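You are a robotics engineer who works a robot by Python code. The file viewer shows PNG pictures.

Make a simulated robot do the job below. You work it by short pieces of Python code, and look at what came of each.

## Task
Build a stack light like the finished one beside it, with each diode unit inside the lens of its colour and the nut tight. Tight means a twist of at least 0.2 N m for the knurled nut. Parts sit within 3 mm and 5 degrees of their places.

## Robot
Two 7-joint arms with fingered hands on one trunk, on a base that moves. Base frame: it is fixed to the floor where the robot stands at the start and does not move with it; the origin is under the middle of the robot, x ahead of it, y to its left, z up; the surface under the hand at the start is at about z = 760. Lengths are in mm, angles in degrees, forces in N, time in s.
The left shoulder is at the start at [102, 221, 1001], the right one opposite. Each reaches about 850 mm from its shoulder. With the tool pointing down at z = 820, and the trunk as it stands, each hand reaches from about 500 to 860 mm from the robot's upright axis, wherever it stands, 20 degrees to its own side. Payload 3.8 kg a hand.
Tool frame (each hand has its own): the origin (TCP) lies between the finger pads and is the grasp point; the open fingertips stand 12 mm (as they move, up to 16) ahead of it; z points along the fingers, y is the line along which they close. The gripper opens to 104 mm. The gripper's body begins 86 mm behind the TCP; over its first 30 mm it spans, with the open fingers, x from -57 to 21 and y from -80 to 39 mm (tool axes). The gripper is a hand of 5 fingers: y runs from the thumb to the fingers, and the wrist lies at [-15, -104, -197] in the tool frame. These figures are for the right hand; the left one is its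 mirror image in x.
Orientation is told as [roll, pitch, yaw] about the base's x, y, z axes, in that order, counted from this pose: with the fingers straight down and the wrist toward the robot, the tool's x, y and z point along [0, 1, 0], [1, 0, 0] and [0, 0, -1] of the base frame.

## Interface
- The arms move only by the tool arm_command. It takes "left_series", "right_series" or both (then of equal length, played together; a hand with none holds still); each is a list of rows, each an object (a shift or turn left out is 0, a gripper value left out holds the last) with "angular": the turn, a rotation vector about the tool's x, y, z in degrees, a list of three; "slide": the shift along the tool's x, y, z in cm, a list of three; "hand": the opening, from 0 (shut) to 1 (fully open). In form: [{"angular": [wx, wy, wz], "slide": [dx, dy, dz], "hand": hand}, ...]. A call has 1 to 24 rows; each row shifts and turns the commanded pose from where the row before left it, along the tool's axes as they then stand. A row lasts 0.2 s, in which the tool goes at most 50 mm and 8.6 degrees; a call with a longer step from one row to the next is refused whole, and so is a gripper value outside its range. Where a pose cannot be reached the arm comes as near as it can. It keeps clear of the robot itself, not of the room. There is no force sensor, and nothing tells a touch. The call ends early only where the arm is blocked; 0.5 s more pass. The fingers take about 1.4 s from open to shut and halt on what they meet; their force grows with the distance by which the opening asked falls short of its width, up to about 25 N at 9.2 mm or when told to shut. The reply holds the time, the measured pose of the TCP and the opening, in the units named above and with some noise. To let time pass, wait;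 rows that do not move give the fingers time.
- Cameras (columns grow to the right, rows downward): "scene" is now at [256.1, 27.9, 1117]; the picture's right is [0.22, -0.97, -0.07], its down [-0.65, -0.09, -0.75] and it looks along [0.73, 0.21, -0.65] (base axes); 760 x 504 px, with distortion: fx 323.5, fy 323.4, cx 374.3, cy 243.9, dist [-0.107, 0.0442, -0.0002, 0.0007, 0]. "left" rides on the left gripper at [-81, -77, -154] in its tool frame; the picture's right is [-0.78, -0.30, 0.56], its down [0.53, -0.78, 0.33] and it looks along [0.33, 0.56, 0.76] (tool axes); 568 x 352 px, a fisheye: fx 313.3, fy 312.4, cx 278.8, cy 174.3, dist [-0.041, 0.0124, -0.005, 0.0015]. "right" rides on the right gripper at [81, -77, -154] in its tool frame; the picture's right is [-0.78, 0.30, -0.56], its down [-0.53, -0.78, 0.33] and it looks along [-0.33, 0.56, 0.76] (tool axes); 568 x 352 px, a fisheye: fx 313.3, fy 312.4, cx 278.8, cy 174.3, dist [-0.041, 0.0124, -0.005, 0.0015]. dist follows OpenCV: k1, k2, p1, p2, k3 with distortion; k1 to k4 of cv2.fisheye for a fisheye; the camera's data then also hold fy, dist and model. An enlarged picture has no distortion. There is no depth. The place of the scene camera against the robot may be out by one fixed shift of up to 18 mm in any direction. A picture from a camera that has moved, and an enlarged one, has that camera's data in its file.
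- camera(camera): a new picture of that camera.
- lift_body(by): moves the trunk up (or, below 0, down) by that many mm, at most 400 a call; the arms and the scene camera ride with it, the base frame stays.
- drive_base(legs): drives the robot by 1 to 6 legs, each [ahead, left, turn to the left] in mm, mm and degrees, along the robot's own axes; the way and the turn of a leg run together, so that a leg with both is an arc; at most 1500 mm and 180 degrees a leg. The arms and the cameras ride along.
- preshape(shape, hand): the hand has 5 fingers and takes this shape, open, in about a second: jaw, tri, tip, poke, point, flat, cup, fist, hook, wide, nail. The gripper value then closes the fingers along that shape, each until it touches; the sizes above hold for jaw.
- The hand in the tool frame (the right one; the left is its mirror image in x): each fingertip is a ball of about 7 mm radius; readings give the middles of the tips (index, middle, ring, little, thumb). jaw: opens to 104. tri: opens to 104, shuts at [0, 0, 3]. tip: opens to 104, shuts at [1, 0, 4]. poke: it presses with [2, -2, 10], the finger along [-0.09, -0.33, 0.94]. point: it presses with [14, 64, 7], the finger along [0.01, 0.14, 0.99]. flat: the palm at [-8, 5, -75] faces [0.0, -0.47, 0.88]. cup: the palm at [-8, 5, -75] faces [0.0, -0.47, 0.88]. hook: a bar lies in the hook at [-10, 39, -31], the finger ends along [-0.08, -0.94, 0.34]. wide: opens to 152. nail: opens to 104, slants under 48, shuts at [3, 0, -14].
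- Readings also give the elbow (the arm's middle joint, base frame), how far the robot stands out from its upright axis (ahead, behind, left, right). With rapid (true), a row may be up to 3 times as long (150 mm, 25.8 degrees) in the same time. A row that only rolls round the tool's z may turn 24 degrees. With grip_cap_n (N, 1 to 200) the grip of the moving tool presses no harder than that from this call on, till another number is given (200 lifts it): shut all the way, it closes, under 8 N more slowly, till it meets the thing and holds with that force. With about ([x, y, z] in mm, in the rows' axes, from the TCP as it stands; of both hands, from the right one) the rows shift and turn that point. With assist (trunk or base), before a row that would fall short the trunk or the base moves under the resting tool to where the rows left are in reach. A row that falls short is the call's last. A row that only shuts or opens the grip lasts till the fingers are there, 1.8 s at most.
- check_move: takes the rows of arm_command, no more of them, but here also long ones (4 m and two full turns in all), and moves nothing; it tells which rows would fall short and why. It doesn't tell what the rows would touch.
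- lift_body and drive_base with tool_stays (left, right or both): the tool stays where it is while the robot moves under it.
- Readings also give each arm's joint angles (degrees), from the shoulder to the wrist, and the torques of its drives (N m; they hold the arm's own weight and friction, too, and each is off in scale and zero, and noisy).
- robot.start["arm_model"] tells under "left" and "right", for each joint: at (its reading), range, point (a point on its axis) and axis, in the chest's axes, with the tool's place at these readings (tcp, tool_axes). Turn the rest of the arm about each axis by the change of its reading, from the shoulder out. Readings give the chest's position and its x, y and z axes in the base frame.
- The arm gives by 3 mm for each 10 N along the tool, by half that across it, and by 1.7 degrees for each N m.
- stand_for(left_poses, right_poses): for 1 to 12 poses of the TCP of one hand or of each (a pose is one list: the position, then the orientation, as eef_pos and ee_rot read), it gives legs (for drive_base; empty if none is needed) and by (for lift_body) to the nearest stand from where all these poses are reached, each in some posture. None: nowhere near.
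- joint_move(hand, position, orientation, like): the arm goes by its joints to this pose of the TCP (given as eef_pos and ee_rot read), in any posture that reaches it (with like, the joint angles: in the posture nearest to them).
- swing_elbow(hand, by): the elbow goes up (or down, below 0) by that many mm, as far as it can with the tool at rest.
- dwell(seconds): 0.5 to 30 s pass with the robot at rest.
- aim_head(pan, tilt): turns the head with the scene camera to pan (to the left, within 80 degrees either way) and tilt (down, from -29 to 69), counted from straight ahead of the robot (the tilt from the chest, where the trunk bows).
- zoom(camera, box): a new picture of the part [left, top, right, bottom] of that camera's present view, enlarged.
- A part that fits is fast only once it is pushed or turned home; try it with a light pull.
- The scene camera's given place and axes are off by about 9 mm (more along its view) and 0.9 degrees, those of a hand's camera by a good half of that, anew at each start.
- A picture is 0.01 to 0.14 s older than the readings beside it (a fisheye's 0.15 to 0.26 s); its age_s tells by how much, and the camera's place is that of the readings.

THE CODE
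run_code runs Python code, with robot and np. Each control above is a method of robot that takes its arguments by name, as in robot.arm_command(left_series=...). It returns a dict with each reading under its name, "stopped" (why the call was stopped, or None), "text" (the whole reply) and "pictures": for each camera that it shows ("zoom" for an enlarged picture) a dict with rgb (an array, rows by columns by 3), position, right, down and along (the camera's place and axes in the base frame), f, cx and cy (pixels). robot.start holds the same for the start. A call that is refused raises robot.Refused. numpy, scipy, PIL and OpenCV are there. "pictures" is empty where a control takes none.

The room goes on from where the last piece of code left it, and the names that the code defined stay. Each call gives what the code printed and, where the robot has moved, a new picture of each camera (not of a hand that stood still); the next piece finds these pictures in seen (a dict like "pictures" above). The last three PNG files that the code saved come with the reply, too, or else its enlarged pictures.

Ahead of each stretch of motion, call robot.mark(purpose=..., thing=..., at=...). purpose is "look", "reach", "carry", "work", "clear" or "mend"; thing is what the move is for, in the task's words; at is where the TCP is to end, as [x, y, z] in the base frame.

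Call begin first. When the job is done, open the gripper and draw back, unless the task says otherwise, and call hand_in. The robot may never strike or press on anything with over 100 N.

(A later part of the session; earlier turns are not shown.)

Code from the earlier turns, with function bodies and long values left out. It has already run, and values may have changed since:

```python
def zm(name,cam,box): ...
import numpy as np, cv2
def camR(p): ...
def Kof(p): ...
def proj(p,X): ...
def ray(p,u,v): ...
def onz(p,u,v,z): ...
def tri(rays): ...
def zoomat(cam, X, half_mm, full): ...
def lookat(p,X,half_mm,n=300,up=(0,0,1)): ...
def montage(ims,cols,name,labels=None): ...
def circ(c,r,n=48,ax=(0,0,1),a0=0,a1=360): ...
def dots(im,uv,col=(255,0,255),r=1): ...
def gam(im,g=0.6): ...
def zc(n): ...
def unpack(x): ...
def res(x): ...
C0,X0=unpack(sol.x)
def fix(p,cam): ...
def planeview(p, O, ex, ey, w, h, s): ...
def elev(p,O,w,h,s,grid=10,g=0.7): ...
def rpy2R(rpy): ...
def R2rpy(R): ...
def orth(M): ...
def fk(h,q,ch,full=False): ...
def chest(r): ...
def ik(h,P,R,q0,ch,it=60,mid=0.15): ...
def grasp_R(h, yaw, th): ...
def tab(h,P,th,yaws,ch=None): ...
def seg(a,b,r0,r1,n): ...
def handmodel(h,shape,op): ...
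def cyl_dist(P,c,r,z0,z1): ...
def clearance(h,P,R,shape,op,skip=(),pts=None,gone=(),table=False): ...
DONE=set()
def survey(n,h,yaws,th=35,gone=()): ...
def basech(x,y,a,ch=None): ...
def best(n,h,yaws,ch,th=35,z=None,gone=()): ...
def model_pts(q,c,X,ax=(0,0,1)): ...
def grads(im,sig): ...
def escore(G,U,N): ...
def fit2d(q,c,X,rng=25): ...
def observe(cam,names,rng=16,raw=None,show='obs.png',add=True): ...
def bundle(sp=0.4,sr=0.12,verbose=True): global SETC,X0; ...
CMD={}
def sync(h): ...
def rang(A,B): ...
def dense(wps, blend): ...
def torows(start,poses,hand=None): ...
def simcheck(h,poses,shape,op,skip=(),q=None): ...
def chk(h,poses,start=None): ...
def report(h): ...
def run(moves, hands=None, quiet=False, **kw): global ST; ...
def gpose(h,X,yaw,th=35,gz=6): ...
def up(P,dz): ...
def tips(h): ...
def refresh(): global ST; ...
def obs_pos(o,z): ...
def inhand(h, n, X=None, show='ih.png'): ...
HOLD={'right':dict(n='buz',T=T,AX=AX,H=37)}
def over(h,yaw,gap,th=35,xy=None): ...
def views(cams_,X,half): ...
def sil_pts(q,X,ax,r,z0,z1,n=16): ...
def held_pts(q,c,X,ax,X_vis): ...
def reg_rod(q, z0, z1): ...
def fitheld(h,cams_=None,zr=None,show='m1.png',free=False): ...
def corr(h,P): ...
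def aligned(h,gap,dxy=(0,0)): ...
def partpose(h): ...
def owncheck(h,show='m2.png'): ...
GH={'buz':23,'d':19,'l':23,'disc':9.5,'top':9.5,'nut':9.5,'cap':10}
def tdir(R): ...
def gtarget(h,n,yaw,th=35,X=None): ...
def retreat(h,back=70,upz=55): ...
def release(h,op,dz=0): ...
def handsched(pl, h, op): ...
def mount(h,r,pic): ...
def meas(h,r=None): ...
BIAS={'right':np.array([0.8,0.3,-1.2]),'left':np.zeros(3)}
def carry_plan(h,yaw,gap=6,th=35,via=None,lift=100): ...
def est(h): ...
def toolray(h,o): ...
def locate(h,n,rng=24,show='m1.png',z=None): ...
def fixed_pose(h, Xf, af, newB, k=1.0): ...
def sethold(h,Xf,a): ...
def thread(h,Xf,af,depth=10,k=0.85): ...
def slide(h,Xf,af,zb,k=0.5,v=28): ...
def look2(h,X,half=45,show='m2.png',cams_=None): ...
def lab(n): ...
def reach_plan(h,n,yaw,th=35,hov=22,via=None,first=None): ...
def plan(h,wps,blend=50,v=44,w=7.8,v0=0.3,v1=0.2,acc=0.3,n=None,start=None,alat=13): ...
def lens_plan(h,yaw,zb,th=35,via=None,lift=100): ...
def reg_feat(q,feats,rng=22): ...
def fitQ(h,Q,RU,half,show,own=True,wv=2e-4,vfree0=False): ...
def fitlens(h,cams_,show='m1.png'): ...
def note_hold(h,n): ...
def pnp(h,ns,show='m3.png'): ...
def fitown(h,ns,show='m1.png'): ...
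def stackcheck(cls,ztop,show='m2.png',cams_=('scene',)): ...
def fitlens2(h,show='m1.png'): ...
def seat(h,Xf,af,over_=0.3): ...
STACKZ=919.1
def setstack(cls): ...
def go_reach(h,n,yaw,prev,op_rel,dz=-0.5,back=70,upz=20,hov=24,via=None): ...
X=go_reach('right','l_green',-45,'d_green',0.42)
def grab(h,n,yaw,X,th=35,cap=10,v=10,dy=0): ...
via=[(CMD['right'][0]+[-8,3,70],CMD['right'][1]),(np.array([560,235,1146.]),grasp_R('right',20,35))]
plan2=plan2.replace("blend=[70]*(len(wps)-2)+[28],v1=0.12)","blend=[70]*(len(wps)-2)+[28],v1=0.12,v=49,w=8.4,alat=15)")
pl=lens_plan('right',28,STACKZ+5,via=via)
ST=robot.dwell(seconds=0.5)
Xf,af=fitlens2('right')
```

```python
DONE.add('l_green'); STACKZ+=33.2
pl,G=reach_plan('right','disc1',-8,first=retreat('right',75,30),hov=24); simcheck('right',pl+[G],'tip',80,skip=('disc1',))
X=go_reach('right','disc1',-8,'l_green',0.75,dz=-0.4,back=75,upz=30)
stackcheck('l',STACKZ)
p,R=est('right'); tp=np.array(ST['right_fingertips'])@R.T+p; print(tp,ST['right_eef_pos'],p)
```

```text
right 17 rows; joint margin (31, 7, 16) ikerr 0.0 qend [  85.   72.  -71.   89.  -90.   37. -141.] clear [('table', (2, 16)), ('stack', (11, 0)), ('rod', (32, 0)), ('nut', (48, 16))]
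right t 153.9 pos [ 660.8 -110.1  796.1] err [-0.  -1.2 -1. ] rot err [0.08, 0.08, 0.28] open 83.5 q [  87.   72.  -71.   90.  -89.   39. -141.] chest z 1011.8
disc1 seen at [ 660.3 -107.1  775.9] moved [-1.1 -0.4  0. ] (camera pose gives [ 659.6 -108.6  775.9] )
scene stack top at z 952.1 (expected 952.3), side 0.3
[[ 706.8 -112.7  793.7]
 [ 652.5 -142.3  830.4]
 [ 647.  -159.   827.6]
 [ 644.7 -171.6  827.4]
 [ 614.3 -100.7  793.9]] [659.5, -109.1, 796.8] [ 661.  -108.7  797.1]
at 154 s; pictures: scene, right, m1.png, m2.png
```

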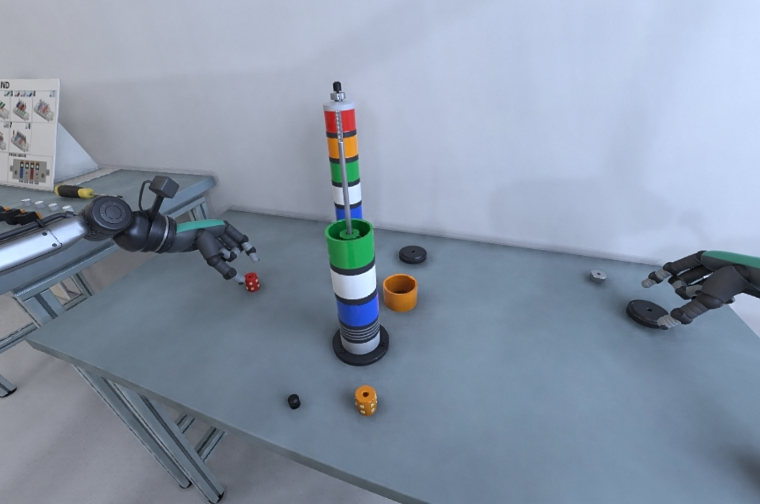

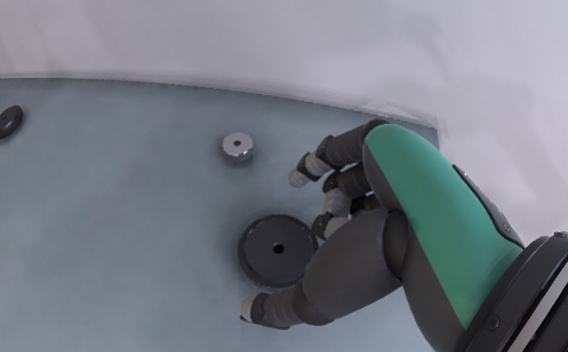

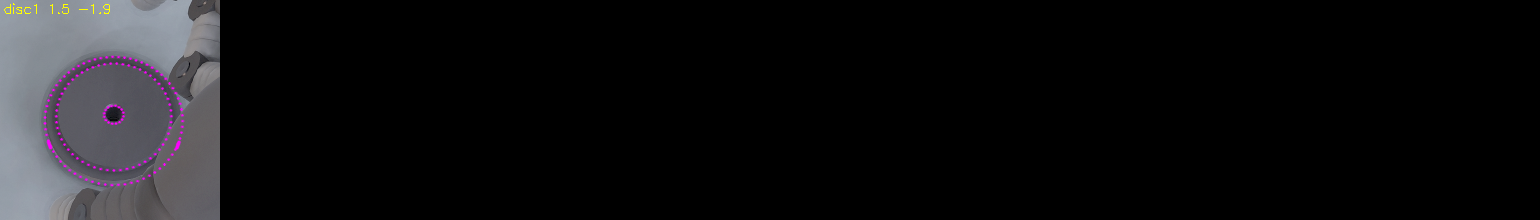

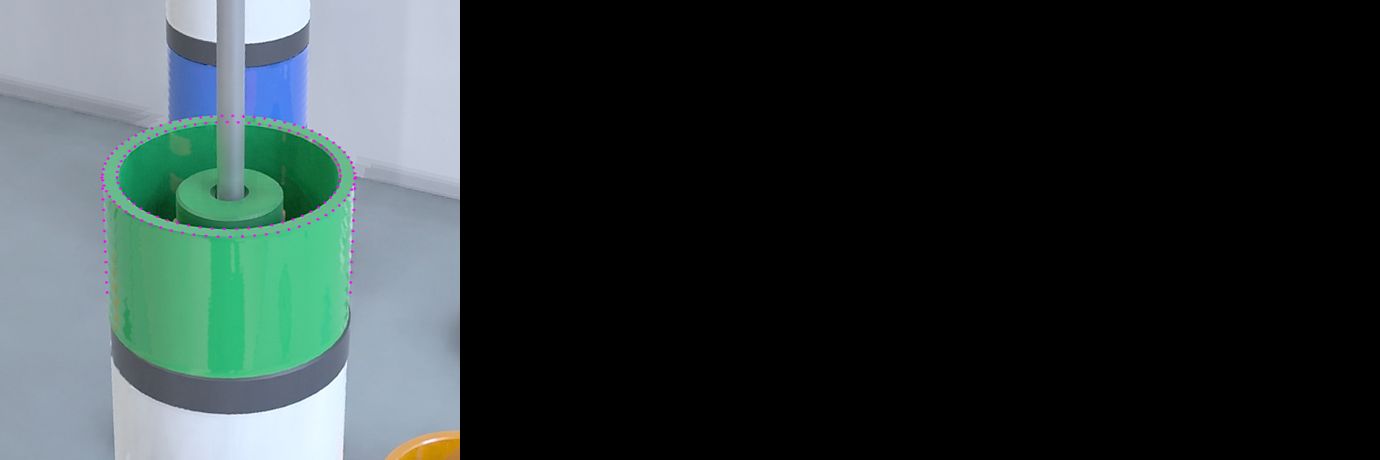

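```python
STACKZ=952.2
grab('right','disc1',-8,X+[0,0,0],cap=9,dy=2,v=8) if False else None
GH['disc']=11.2
grab('right','disc1',-8,X,cap=9,dy=2,v=8)
V=look2('right',X-[0,0,5],48,cams_=['scene','right'])
```

```text
right t 157.8 pos [ 662.3 -109.5  773.6] err [ 0.6  0.1 -0. ] rot err [-0.07, 0.18, 0.18] open 48.9 q [  87.   71.  -74.   89.  -88.   36. -142.] chest z 1013.4
[[-0.1, 29.8, 4.2], [-9.2, -3.6, -54.8], [-25.0, -6.7, -62.1], [-36.2, -6.6, -68.0], [0.6, -35.2, 2.2]]
disc1 seen at [ 659.4 -106.9  775.9] moved [-2.  -0.1  0. ] (camera pose gives [ 659.7 -107.   775.9] )
in hand [ 3.  -2.9 -0.6]
at 158 s; pictures: scene, right, ih.png, m2.png
```

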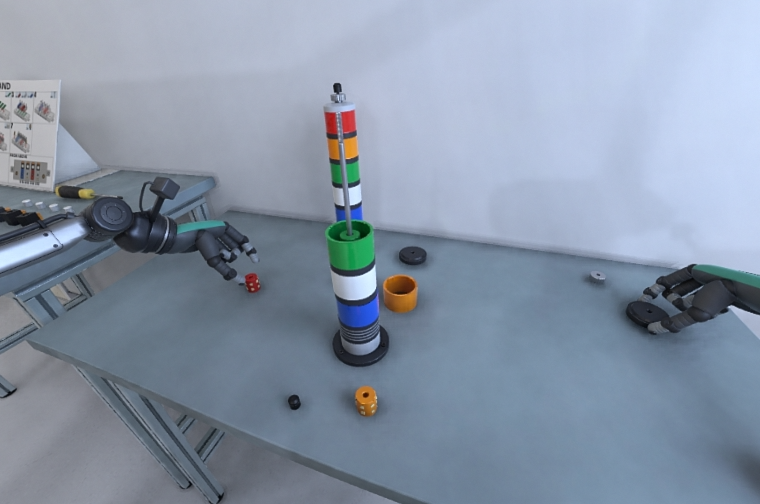

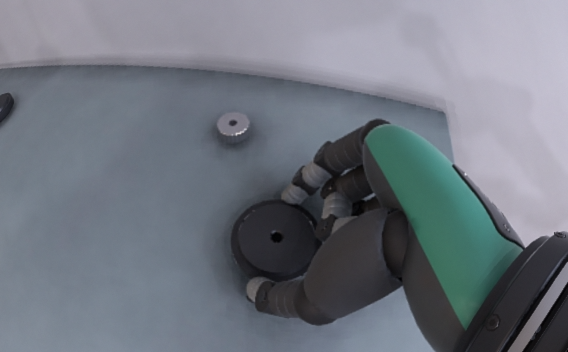

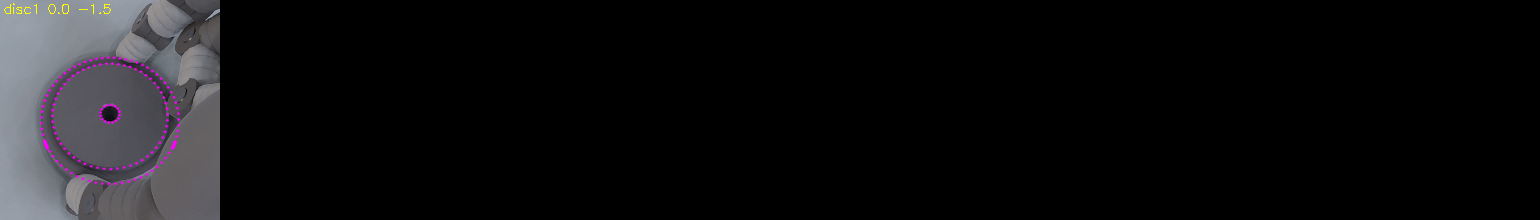

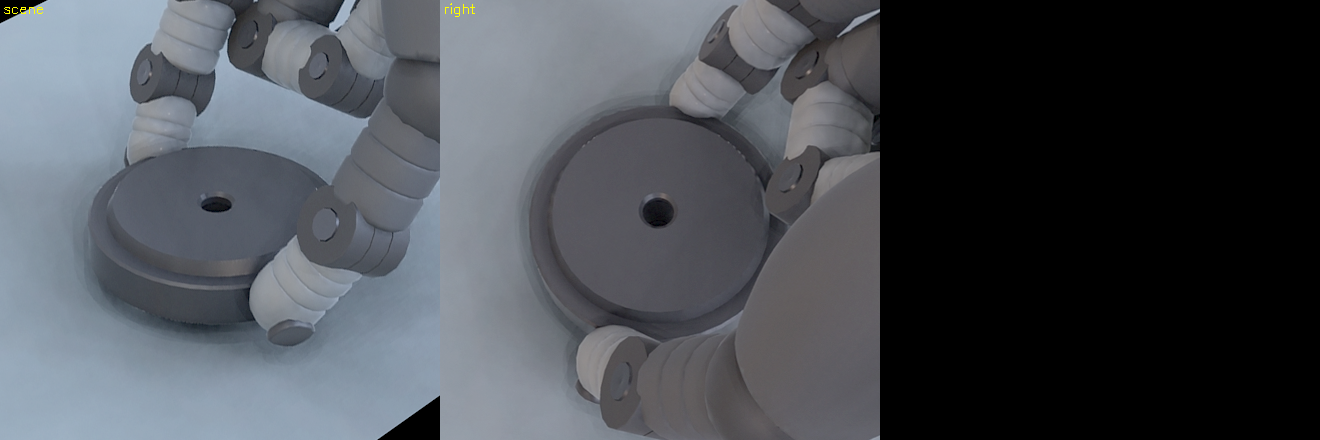

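```python
pl=carry_plan('right',32,gap=5); pl=pl+[pl[-1]]*2
simcheck('right',pl,'tip',56,skip=('disc1',))
robot.mark(purpose='carry',thing='black spacer disc onto the rod',at=[515,316,STACKZ+10])
run({'right':pl}); print(ST['right_fingertips'])
Xf,af=fitown('right',['samp','cap','d_red'])
```

```text
right 21 rows; joint margin (31, 7, 0) ikerr 0.0 qend [ 124.   17.  -66.   75.  -82.   72. -131.] clear [('table', (15, 0)), ('rod', (24, 18)), ('nut', (55, 0)), ('wall', (106, 0))]
right t 162.4 pos [ 518.7  318.  1101.8] err [ 0.9  0.8 -0.4] rot err [0.14, -0.0, -0.27] open 48.9 q [ 124.   17.  -66.   74.  -82.   72. -131.] chest z 1011.2
[[-0.1, 29.8, 4.2], [-8.9, -1.8, -59.0], [-25.0, -5.2, -64.8], [-37.7, -5.1, -70.8], [0.6, -35.2, 2.2]]
pnp [-0.4, -0.7, -0.06, 0.05, -0.02, -0.15] [('samp', 0.1), ('cap', 0.1), ('d_red', 0.1)]
scene shift 0.27; 
fit [0.82, 1.01, 0.13, 0.2, 0.07, -0.51] bottom - rod axis [0.79, 1.0] bottom z 1088.6 (tip +5.1, stack +136.4) tilt [0.2, 0.07]
at 162 s; pictures: scene, right, m3.png, m1.png
```

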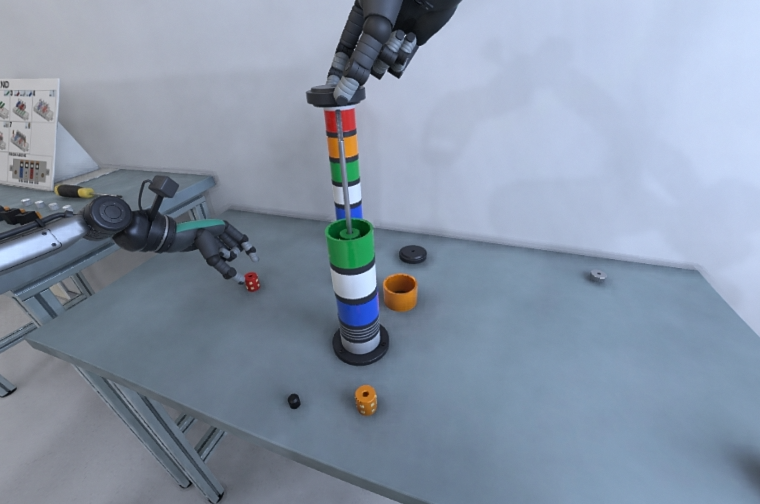

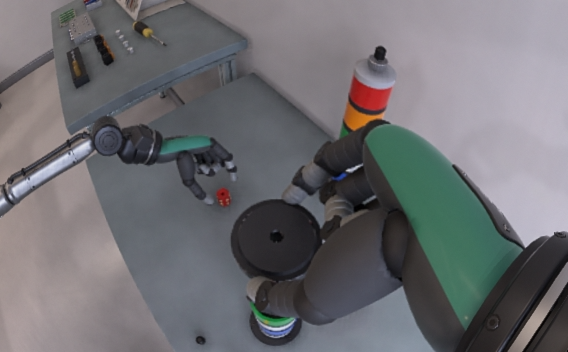

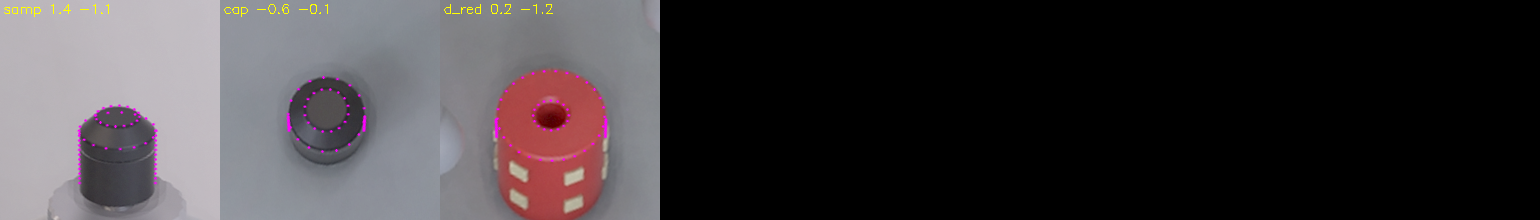

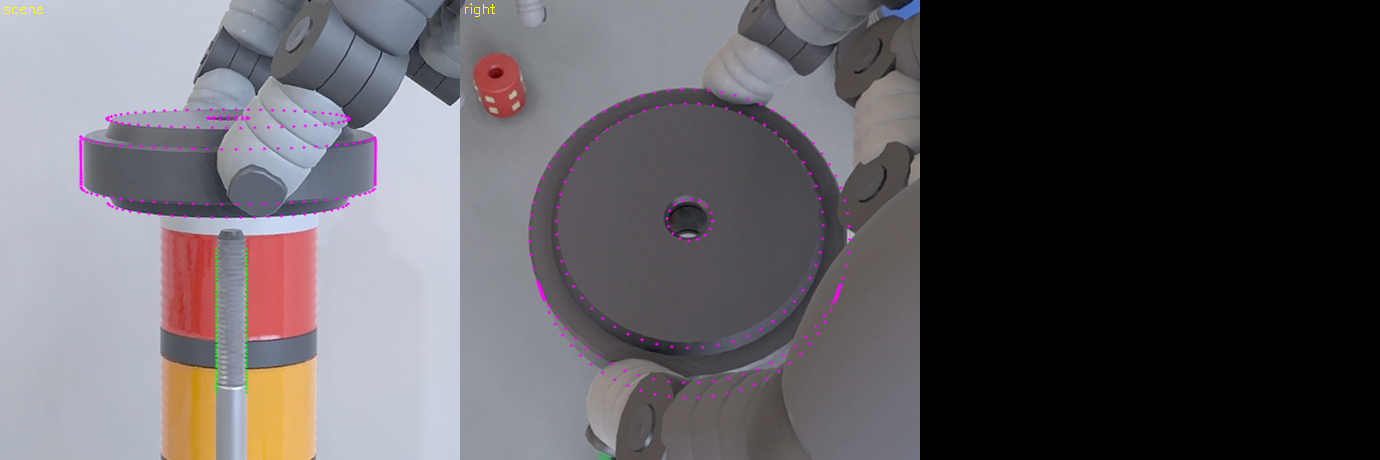

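```python
thread('right',Xf+[0.2,0.2,0],af,depth=12,k=0.5)
Xf,af=fitown('right',['samp','cap','d_red'])
```

```text
[[-0.1, 29.8, 4.2], [-8.9, -1.8, -59.0], [-25.0, -5.2, -64.8], [-37.7, -5.1, -70.8], [0.6, -35.2, 2.2]]
pnp [0.2, -1.54, -2.02, 0.04, 0.06, -0.06] [('samp', 0.1), ('cap', 0.1), ('d_red', 0.1)]
scene shift 0.27; 
fit [0.1, 0.13, 1.83, 0.11, 0.05, -0.67] bottom - rod axis [0.09, 0.12] bottom z 1073.3 (tip -10.2, stack +121.1) tilt [0.21, 0.08]
at 165 s; pictures: scene, right, m3.png, m1.png
```

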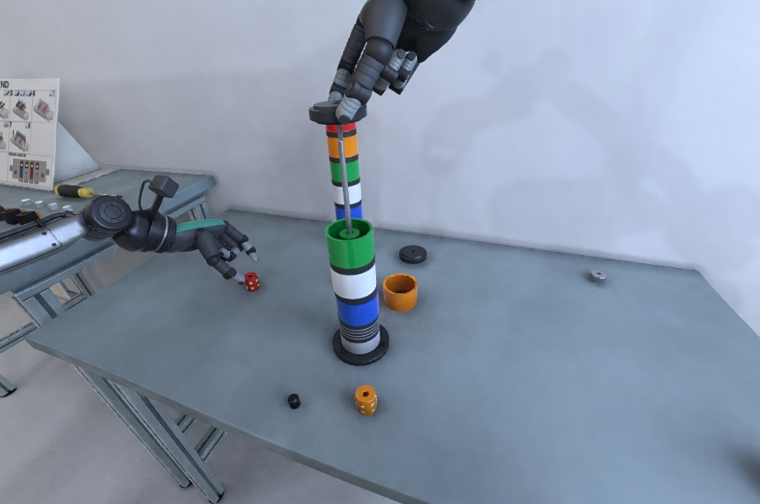

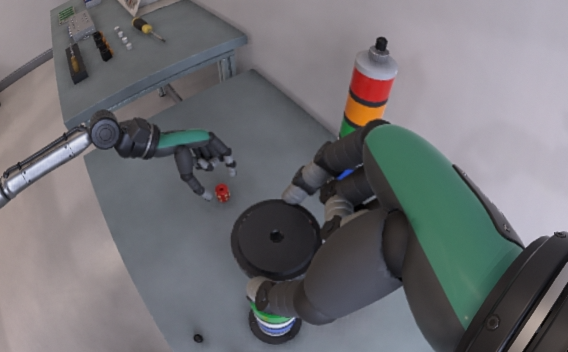

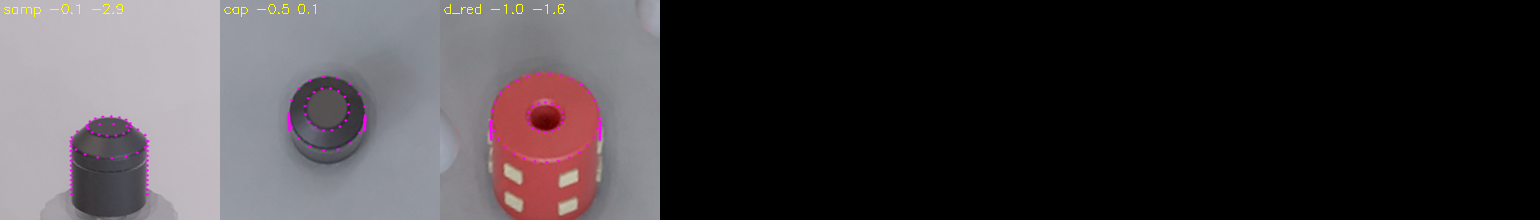

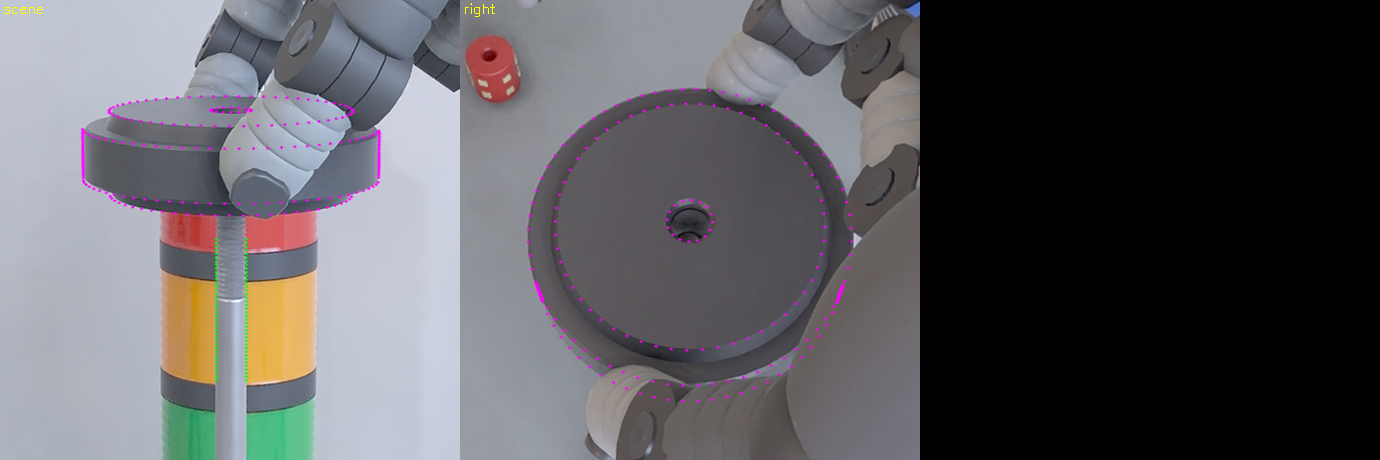

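```python
slide('right',Xf,af,STACKZ-3+1.0,k=0.4)
V=look2('right',np.r_[X0['rodtop'][:2],STACKZ],48,cams_=['scene','right'])
DONE.add('disc1'); STACKZ+=13
for yaw in (5,15,25):
    G=gtarget('right','d_orange',yaw)
    via=[(np.array([440,235,900.]),G[1])]
    pl,G=reach_plan('right','d_orange',yaw,first=retreat('right',75,15),hov=24,via=via)
    print(yaw); simcheck('right',pl[:3],'tip',78); simcheck('right',pl[3:],'tip',70,skip=('d_orange',)); simcheck('right',pl[-3:]+[G],'tip',48,skip=('d_orange',))
```

```text
right t 167.0 pos [516.6 315.4 962.2] err [-0.1 -0.6  0.2] rot err [0.01, 0.14, -0.2] open 48.4 q [ 109.   26.  -73.   91.  -92.   58. -127.] chest z 1016.0
[[-0.1, 29.8, 4.2], [-8.9, -1.8, -59.0], [-25.0, -5.2, -64.8], [-37.7, -5.1, -70.8], [0.6, -35.2, 2.2]]
5
right 3 rows; joint margin (39, 7, 1) ikerr 0.0 qend [ 109.   32.  -71.   92.  -88.   60. -133.] clear [('stack', (10, 0)), ('rod', (32, 0)), ('l_orange', (163, 2)), ('l_red', (167, 0))]
right 10 rows; joint margin (13, 4, 5) ikerr 0.0 qend [ 103.   36.  -93.  129. -143.   64.  -62.] clear [('stack', (22, 7)), ('flange', (31, 9)), ('table', (34, 9)), ('rod', (47, 7))]
right 4 rows; joint margin (14, 4, 0) ikerr 0.0 qend [  98.   36.  -94.  129. -148.   64.  -62.] clear [('table', (10, 3)), ('flange', (25, 3)), ('stack', (27, 0)), ('rod', (52, 0))]
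15
right 3 rows; joint margin (39, 7, 2) ikerr 0.0 qend [ 109.   32.  -71.   91.  -87.   60. -133.] clear [('stack', (10, 0)), ('rod', (32, 0)), ('l_orange', (163, 2)), ('l_red', (166, 2))]
right 10 rows; joint margin (16, 4, 5) ikerr 0.0 qend [  97.   39.  -88.  127. -137.   56.  -78.] clear [('stack', (13, 7)), ('flange', (30, 9)), ('table', (34, 9)), ('rod', (38, 7))]
right 4 rows; joint margin (16, 4, 0) ikerr 0.0 qend [  94.   39.  -89.  126. -141.   55.  -78.] clear [('table', (10, 3)), ('stack', (19, 0)), ('flange', (23, 3)), ('rod', (44, 0))]
25
right 3 rows; joint margin (38, 7, 2) ikerr 0.0 qend [ 109.   31.  -71.   91.  -87.   60. -134.] clear [('stack', (10, 0)), ('rod', (32, 0)), ('l_orange', (163, 2)), ('l_red', (166, 2))]
right 10 rows; joint margin (20, 4, 6) ikerr 0.0 qend [  96.   41.  -85.  123. -126.   49.  -96.] clear [('stack', (6, 7)), ('flange', (30, 9)), ('rod', (31, 7)), ('table', (34, 9))]
right 4 rows; joint margin (20, 4, 0) ikerr 0.0 qend [  93.   41.  -87.  123. -130.   47.  -95.] clear [('table', (10, 3)), ('stack', (12, 0)), ('flange', (22, 3)), ('rod', (37, 0))]
at 167 s; pictures: scene, right, m2.png
```

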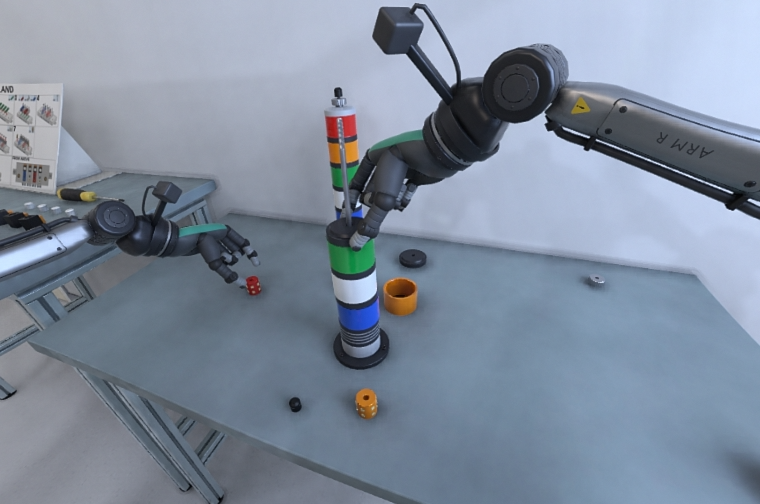

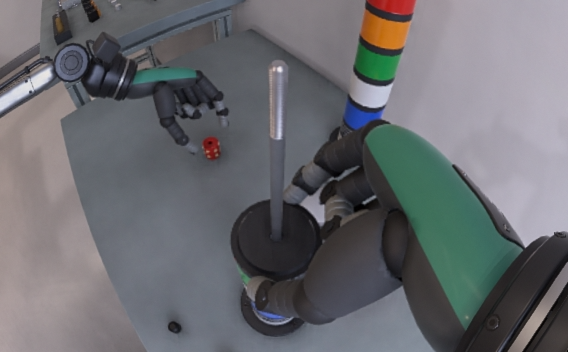

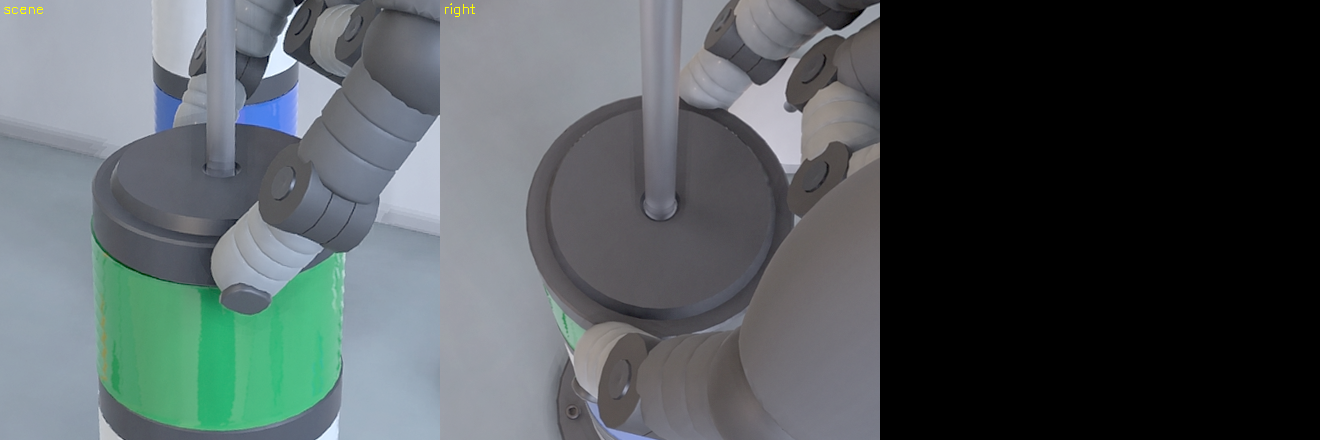

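```python
yaw=4; G=gtarget('right','d_orange',yaw); via=[(np.array([440,215,915.]),G[1])]
pl,G=reach_plan('right','d_orange',yaw,first=retreat('right',78,15),hov=24,via=via)
simcheck('right',pl[3:]+[G],'tip',56,skip=('d_orange',)); chk('right',pl+[G])
X=go_reach('right','d_orange',yaw,'disc1',0.72,dz=-0.6,back=78,upz=15,via=via)
stackcheck('disc',STACKZ)
```

```text
right 12 rows; joint margin (12, 4, 5) ikerr 0.0 qend [ 101.   35.  -96.  129. -148.   64.  -59.] clear [('table', (10, 11)), ('flange', (22, 11)), ('stack', (25, 8)), ('rod', (50, 8))]
check: every row is in reach
right fingertips at the last pose, as now bent (base frame): [[448.0, 281.0, 779.0], [419.0, 236.0, 826.0], [417.0, 219.0, 821.0], [418.0, 206.0, 820.0], [383.0, 276.0, 780.0]]
right t 172.2 pos [418.4 275.9 805.8] err [-0.  -1.   0.3] rot err [0.16, -0.16, -0.32] open 47.6 q [ 100.   36.  -90.  130. -144.   67.  -62.] chest z 1013.1
d_orange seen at [418.7 279.3 787.8] moved [0.3 0.2 0. ] (camera pose gives [418.7 278.1 787.8] )
scene stack top at z 964.8 (expected 965.2), side -0.4
at 172 s; pictures: scene, right, m1.png, m2.png
```

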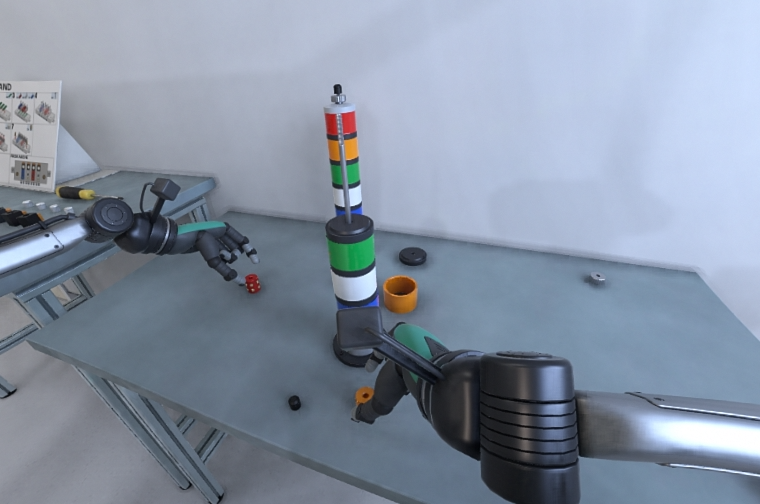

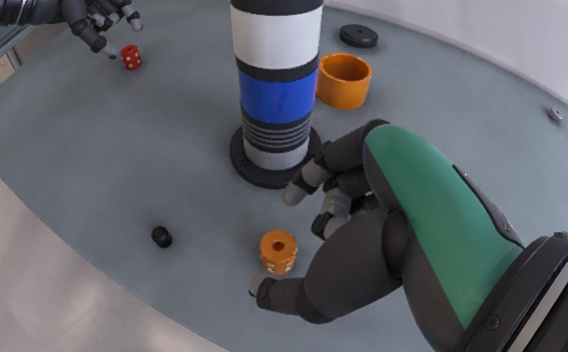

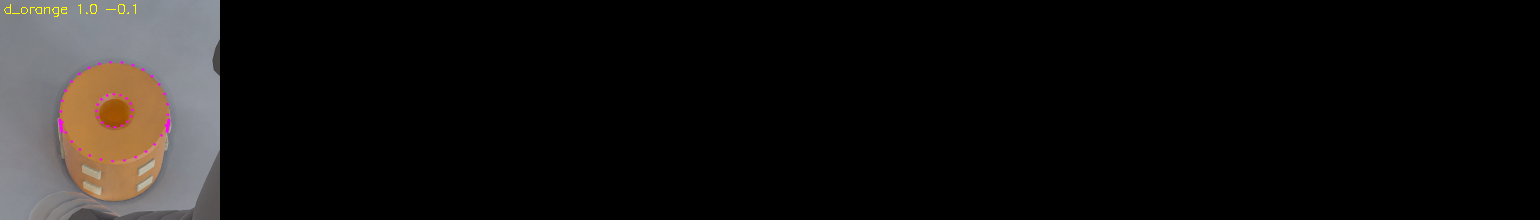

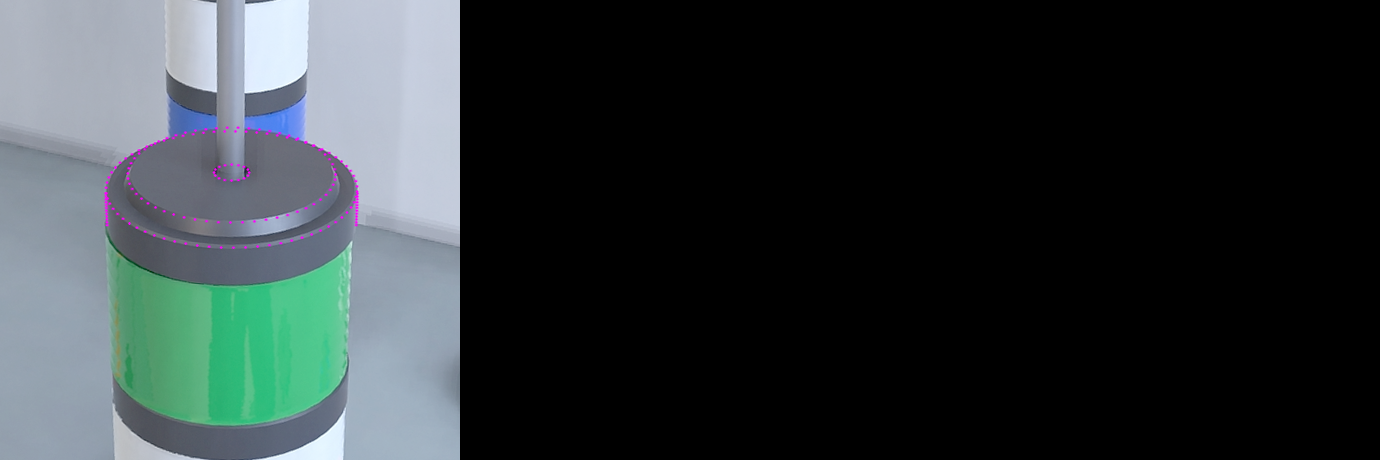

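```python
STACKZ=965.0
grab('right','d_orange',4,X,cap=9,dy=1)
assert 14<ST['right_opening']<24
p0=CMD['right']
via=[(p0[0]+[0,-6,90],p0[1]),(np.array([452,245,1134.]),grasp_R('right',26,35))]
pl=carry_plan('right',32,gap=5,via=via); pl=pl+[pl[-1]]*2
simcheck('right',pl,'tip',24,skip=('d_orange',)); chk('right',pl)
```

```text
right t 175.8 pos [419.9 276.5 783.4] err [ 0.2 -0.7  2. ] rot err [0.08, -0.07, -0.3] open 18.9 q [  97.   36.  -92.  129. -148.   66.  -61.] chest z 1013.1
[[1.2, 14.3, 3.5], [-9.0, -2.6, -54.3], [-24.1, -6.9, -62.0], [-35.7, -8.0, -68.7], [0.0, -20.3, 3.1]]
d_orange seen at [416.9 277.6 787.8] moved [-1.6 -1.5  0. ] (camera pose gives [417.7 277.  787.8] )
in hand [ 4. -3. -5.]
right 17 rows; joint margin (13, 4, 2) ikerr 0.0 qend [ 125.   16.  -66.   73.  -82.   72. -132.] clear [('rod', (17, 14)), ('table', (23, 0)), ('stack', (36, 0)), ('flange', (40, 0))]
check: every row is in reach
right fingertips at the last pose, as now bent (base frame): [[527.0, 329.0, 1108.0], [535.0, 285.0, 1150.0], [541.0, 268.0, 1147.0], [547.0, 257.0, 1146.0], [499.0, 310.0, 1109.0]]
at 176 s; pictures: scene, right, ih.png
```

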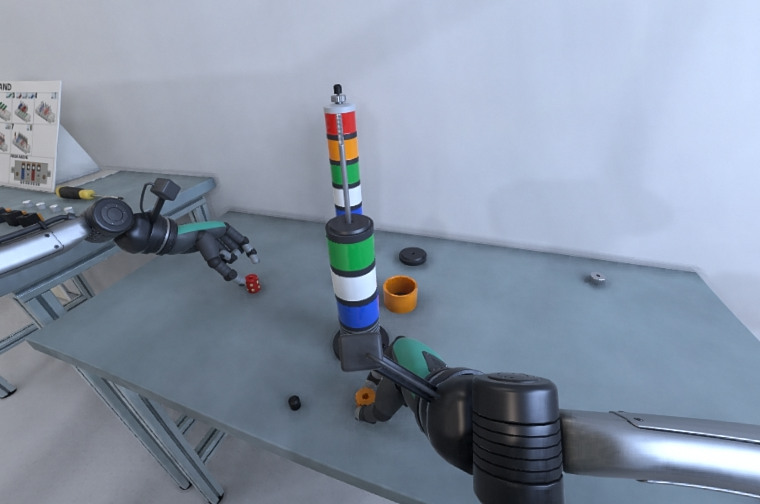

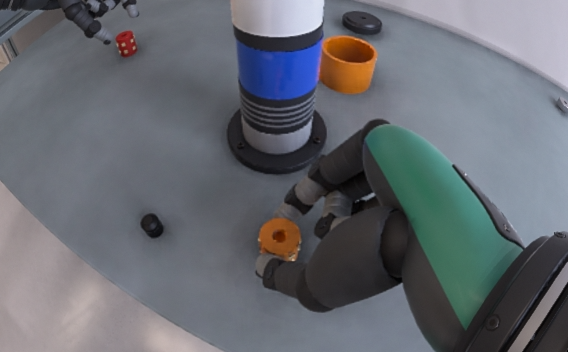

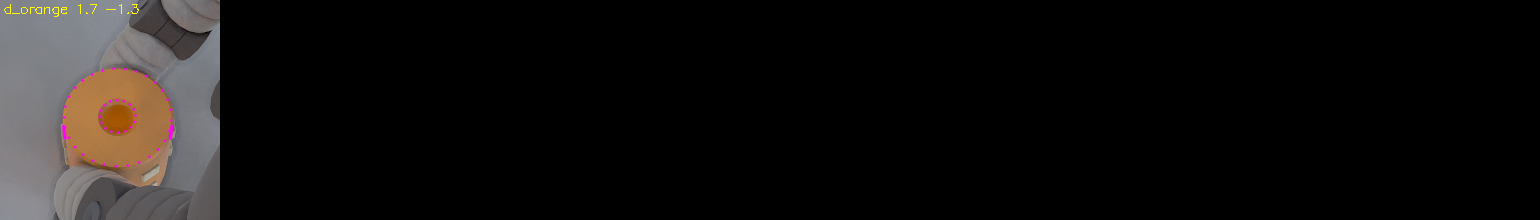

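```python
pl=carry_plan('right',32,gap=6.5,via=via); pl=pl+[pl[-1]]*2
robot.mark(purpose='carry',thing='orange diode unit onto the rod',at=[515,316,STACKZ+22])
run({'right':pl}); print(ST['right_fingertips'])
Xf,af=fitown('right',['samp','cap','d_red','top'])
```

```text
right t 179.5 pos [ 516.1  318.7 1111.4] err [-0.9  0.  -0.1] rot err [0.11, -0.13, -0.24] open 18.9 q [ 125.   16.  -65.   73.  -82.   73. -131.] chest z 1009.4
[[0.1, 14.4, 4.0], [-8.5, -3.1, -56.8], [-24.9, -6.2, -62.9], [-36.7, -5.3, -69.6], [0.0, -20.3, 3.1]]
pnp [0.08, -0.03, 0.31, 0.01, 0.01, -0.04] [('samp', 0.1), ('cap', 0.0), ('d_red', 0.1), ('top', 0.2)]
scene shift 0.25; 
fit [-0.15, -0.13, -0.83, 0.13, -0.08, -0.39] bottom - rod axis [-0.19, -0.11] bottom z 1089.1 (tip +5.7, stack +124.1) tilt [0.13, -0.08]
at 179 s; pictures: scene, right, m3.png, m1.png
```

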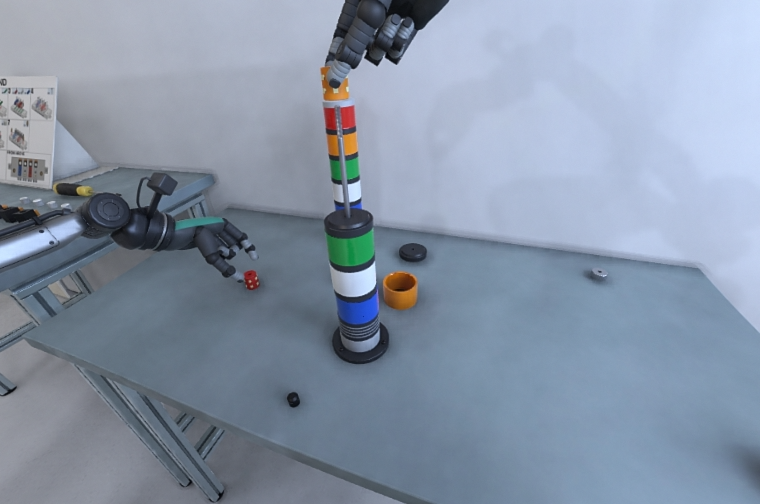

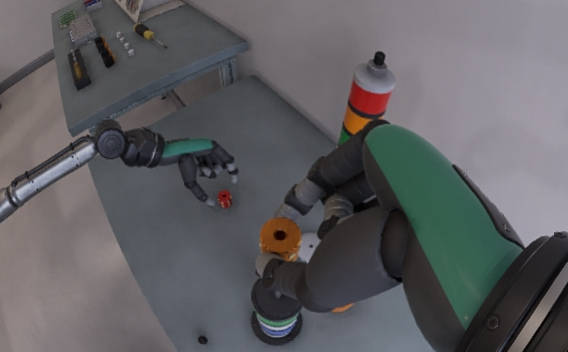

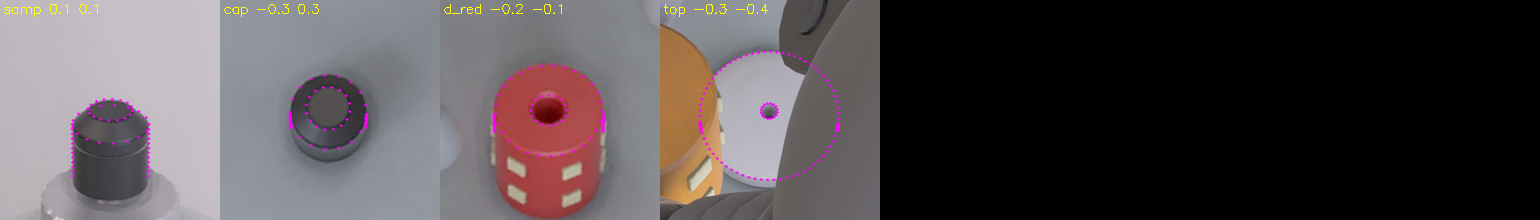

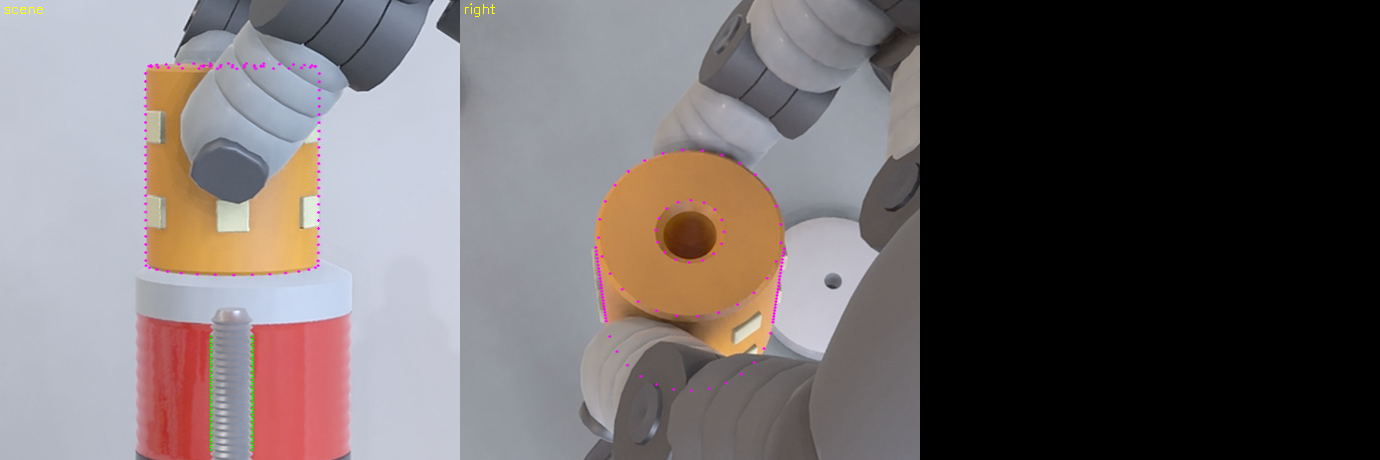

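```python
def on_rod(Xf,af,h,depth):
    B=Xf-af*HOLD[h]['H']-X0['rodtop']
    return abs(B[2]+depth)<2.5 and np.linalg.norm(B[:2])<1.6 and np.degrees(np.linalg.norm(af[:2]))<2.2
thread('right',Xf,af,depth=12,k=0.4)
Xf,af=fitown('right',['samp','cap','d_red','top'])
if on_rod(Xf,af,'right',12):
    slide('right',Xf,af,STACKZ+0.5,k=0.4)
    V=look2('right',np.r_[X0['rodtop'][:2],STACKZ+5],45,cams_=['scene','right'])
    DONE.add('d_orange')
    for yaw in (0,15,30):
        pl,G=reach_plan('right','l_orange',yaw,first=retreat('right',70,15),hov=24,via=[(np.array([610,250,950.]),grasp_R('right',yaw,35))])
        print(yaw); simcheck('right',pl[3:]+[G],'tip',80,skip=('l_orange',))
```

```text
[[-0.5, 13.6, 3.9], [-8.5, -3.1, -56.8], [-24.9, -6.2, -62.9], [-36.7, -5.3, -69.6], [1.0, -19.8, 3.5]]
pnp [0.24, -1.0, -1.12, 0.03, 0.08, -0.04] [('samp', 0.1), ('cap', 0.2), ('d_red', 0.1), ('top', 0.2)]
scene shift 0.17; 
fit [0.56, 0.46, 1.67, 0.58, 1.95, -0.73] bottom - rod axis [0.41, -0.01] bottom z 1073.2 (tip -10.3, stack +108.2) tilt [0.66, 1.9]
right t 183.7 pos [516.3 319.9 988.5] err [-0.6  1.3  2.2] rot err [0.09, -0.11, -0.2] open 18.4 q [ 112.   24.  -70.   90.  -91.   61. -127.] chest z 1009.4
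[[-0.5, 13.6, 3.9], [-8.5, -3.1, -56.8], [-24.9, -6.2, -62.9], [-36.7, -5.3, -69.6], [1.0, -19.8, 3.5]]
0
right 11 rows; joint margin (36, 5, 10) ikerr 0.0 qend [ 104.   27.  -92.   90. -128.   46.  -84.] clear [('stack', (6, 10)), ('table', (17, 10)), ('flange', (22, 10)), ('rod', (31, 7))]
15
right 9 rows; joint margin (41, 7, 0) ikerr 0.0 qend [ 101.   27.  -87.   83. -108.   40. -116.] clear [('table', (17, 8)), ('stack', (27, 8)), ('flange', (29, 8)), ('disc2', (47, 8))]
30
right 9 rows; joint margin (20, 7, 8) ikerr 0.0 qend [  94.   23.  -76.   71.  -90.   46. -152.] clear [('table', (17, 8)), ('top', (39, 8)), ('flange', (39, 8)), ('stack', (47, 8))]
at 184 s; pictures: scene, right, m3.png, m1.png, m2.png
```

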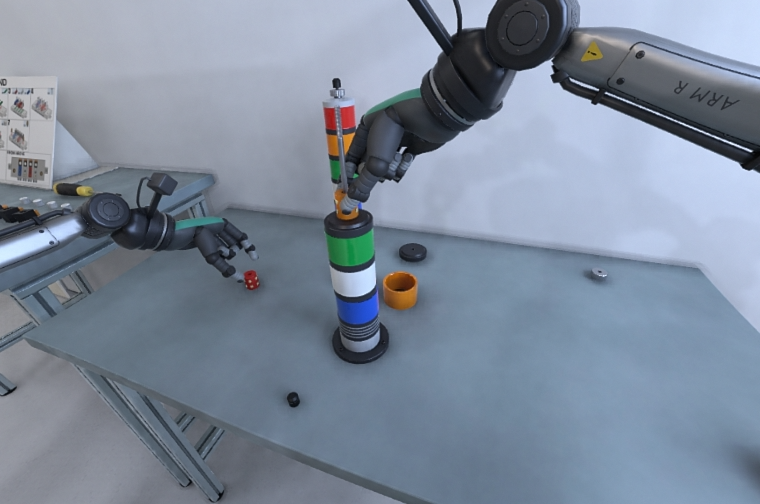

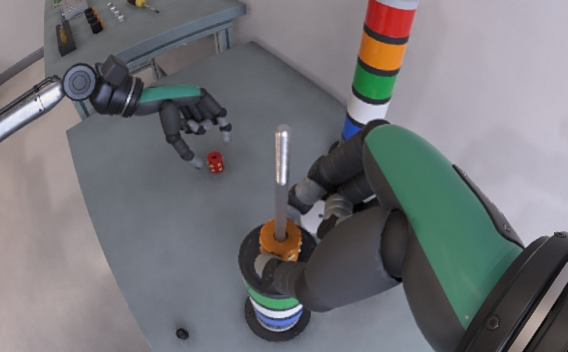

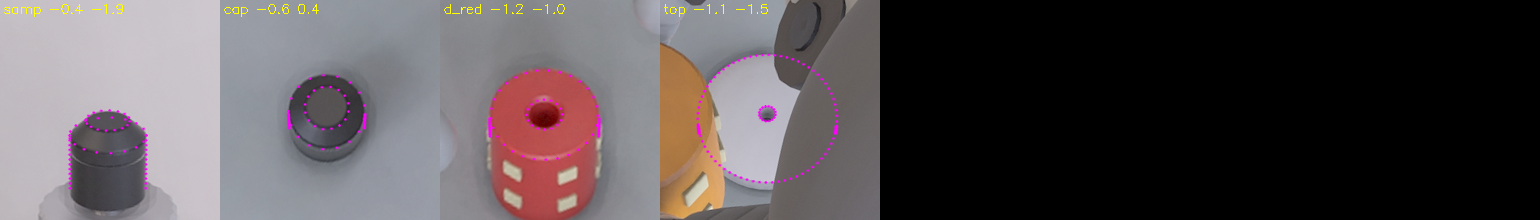

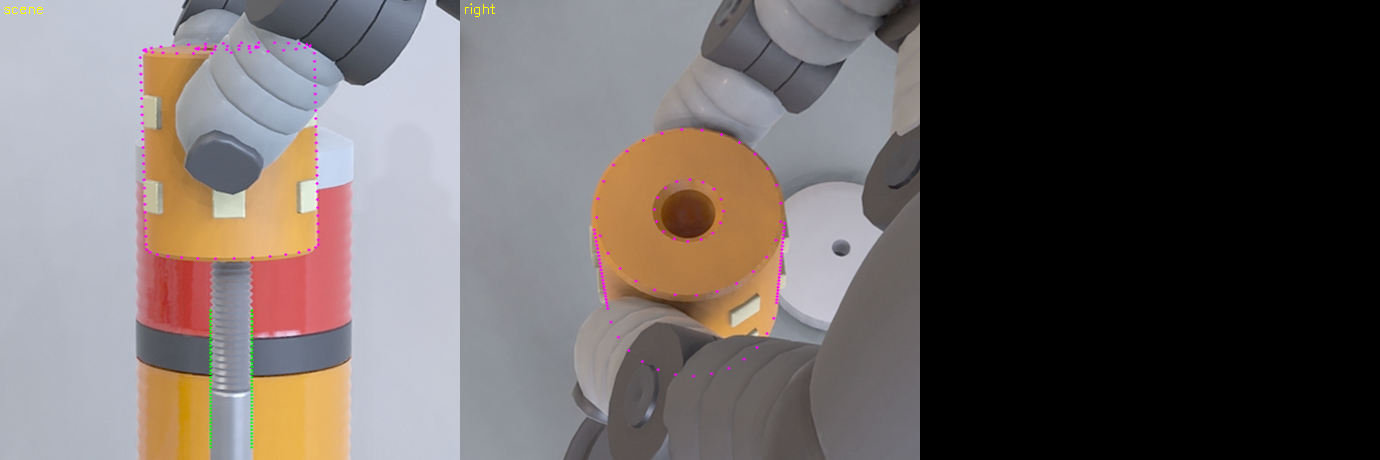

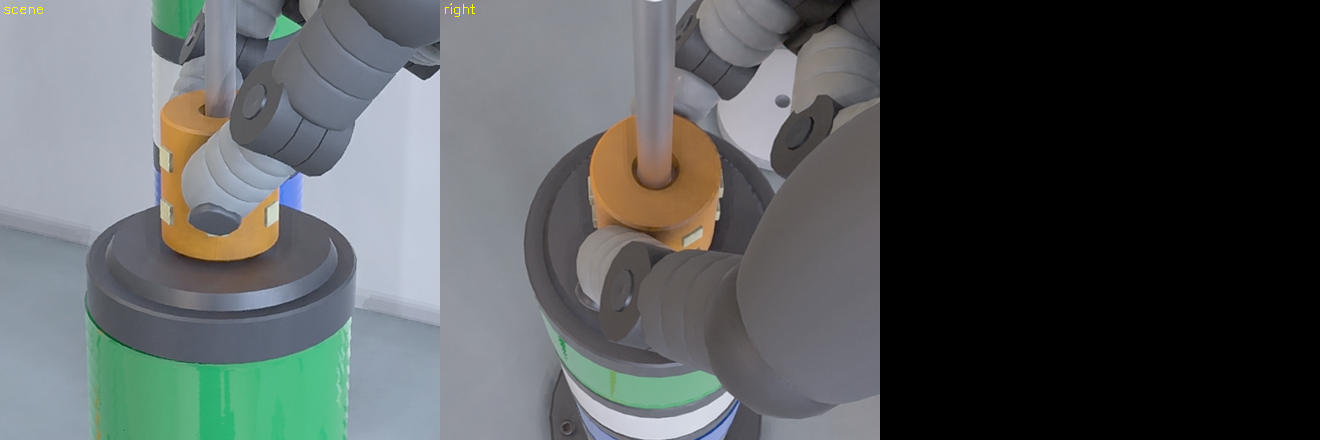

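```python
yaw=24; via=[(np.array([610,255,945.]),grasp_R('right',yaw,35))]
pl,G=reach_plan('right','l_orange',yaw,first=retreat('right',70,10),hov=24,via=via)
simcheck('right',pl[:3],'tip',44); simcheck('right',pl[3:]+[G],'tip',80,skip=('l_orange',))
X=go_reach('right','l_orange',yaw,'d_orange',0.42,dz=-1.0,back=70,upz=10,via=via)
```

```text
right 3 rows; joint margin (36, 7, 2) ikerr 0.0 qend [ 111.   29.  -68.   87.  -86.   63. -136.] clear [('stack', (11, 0)), ('rod', (17, 0)), ('l_red', (166, 2)), ('samp', (178, 2))]
right 9 rows; joint margin (34, 7, 8) ikerr 0.0 qend [  97.   26.  -81.   76.  -95.   42. -138.] clear [('table', (17, 8)), ('flange', (35, 8)), ('stack', (39, 8)), ('top', (44, 8))]
right t 188.3 pos [619.4 281.1 813.5] err [-0.2  1.6  1.1] rot err [0.23, 0.18, 0.17] open 82.2 q [  96.   25.  -76.   76.  -98.   46. -138.] chest z 1012.3
l_orange seen at [617.8 279.8 795.6] moved [-1.2 -1.7  0. ] (camera pose gives [617.7 281.6 795.6] )
at 188 s; pictures: scene, right, m1.png
```

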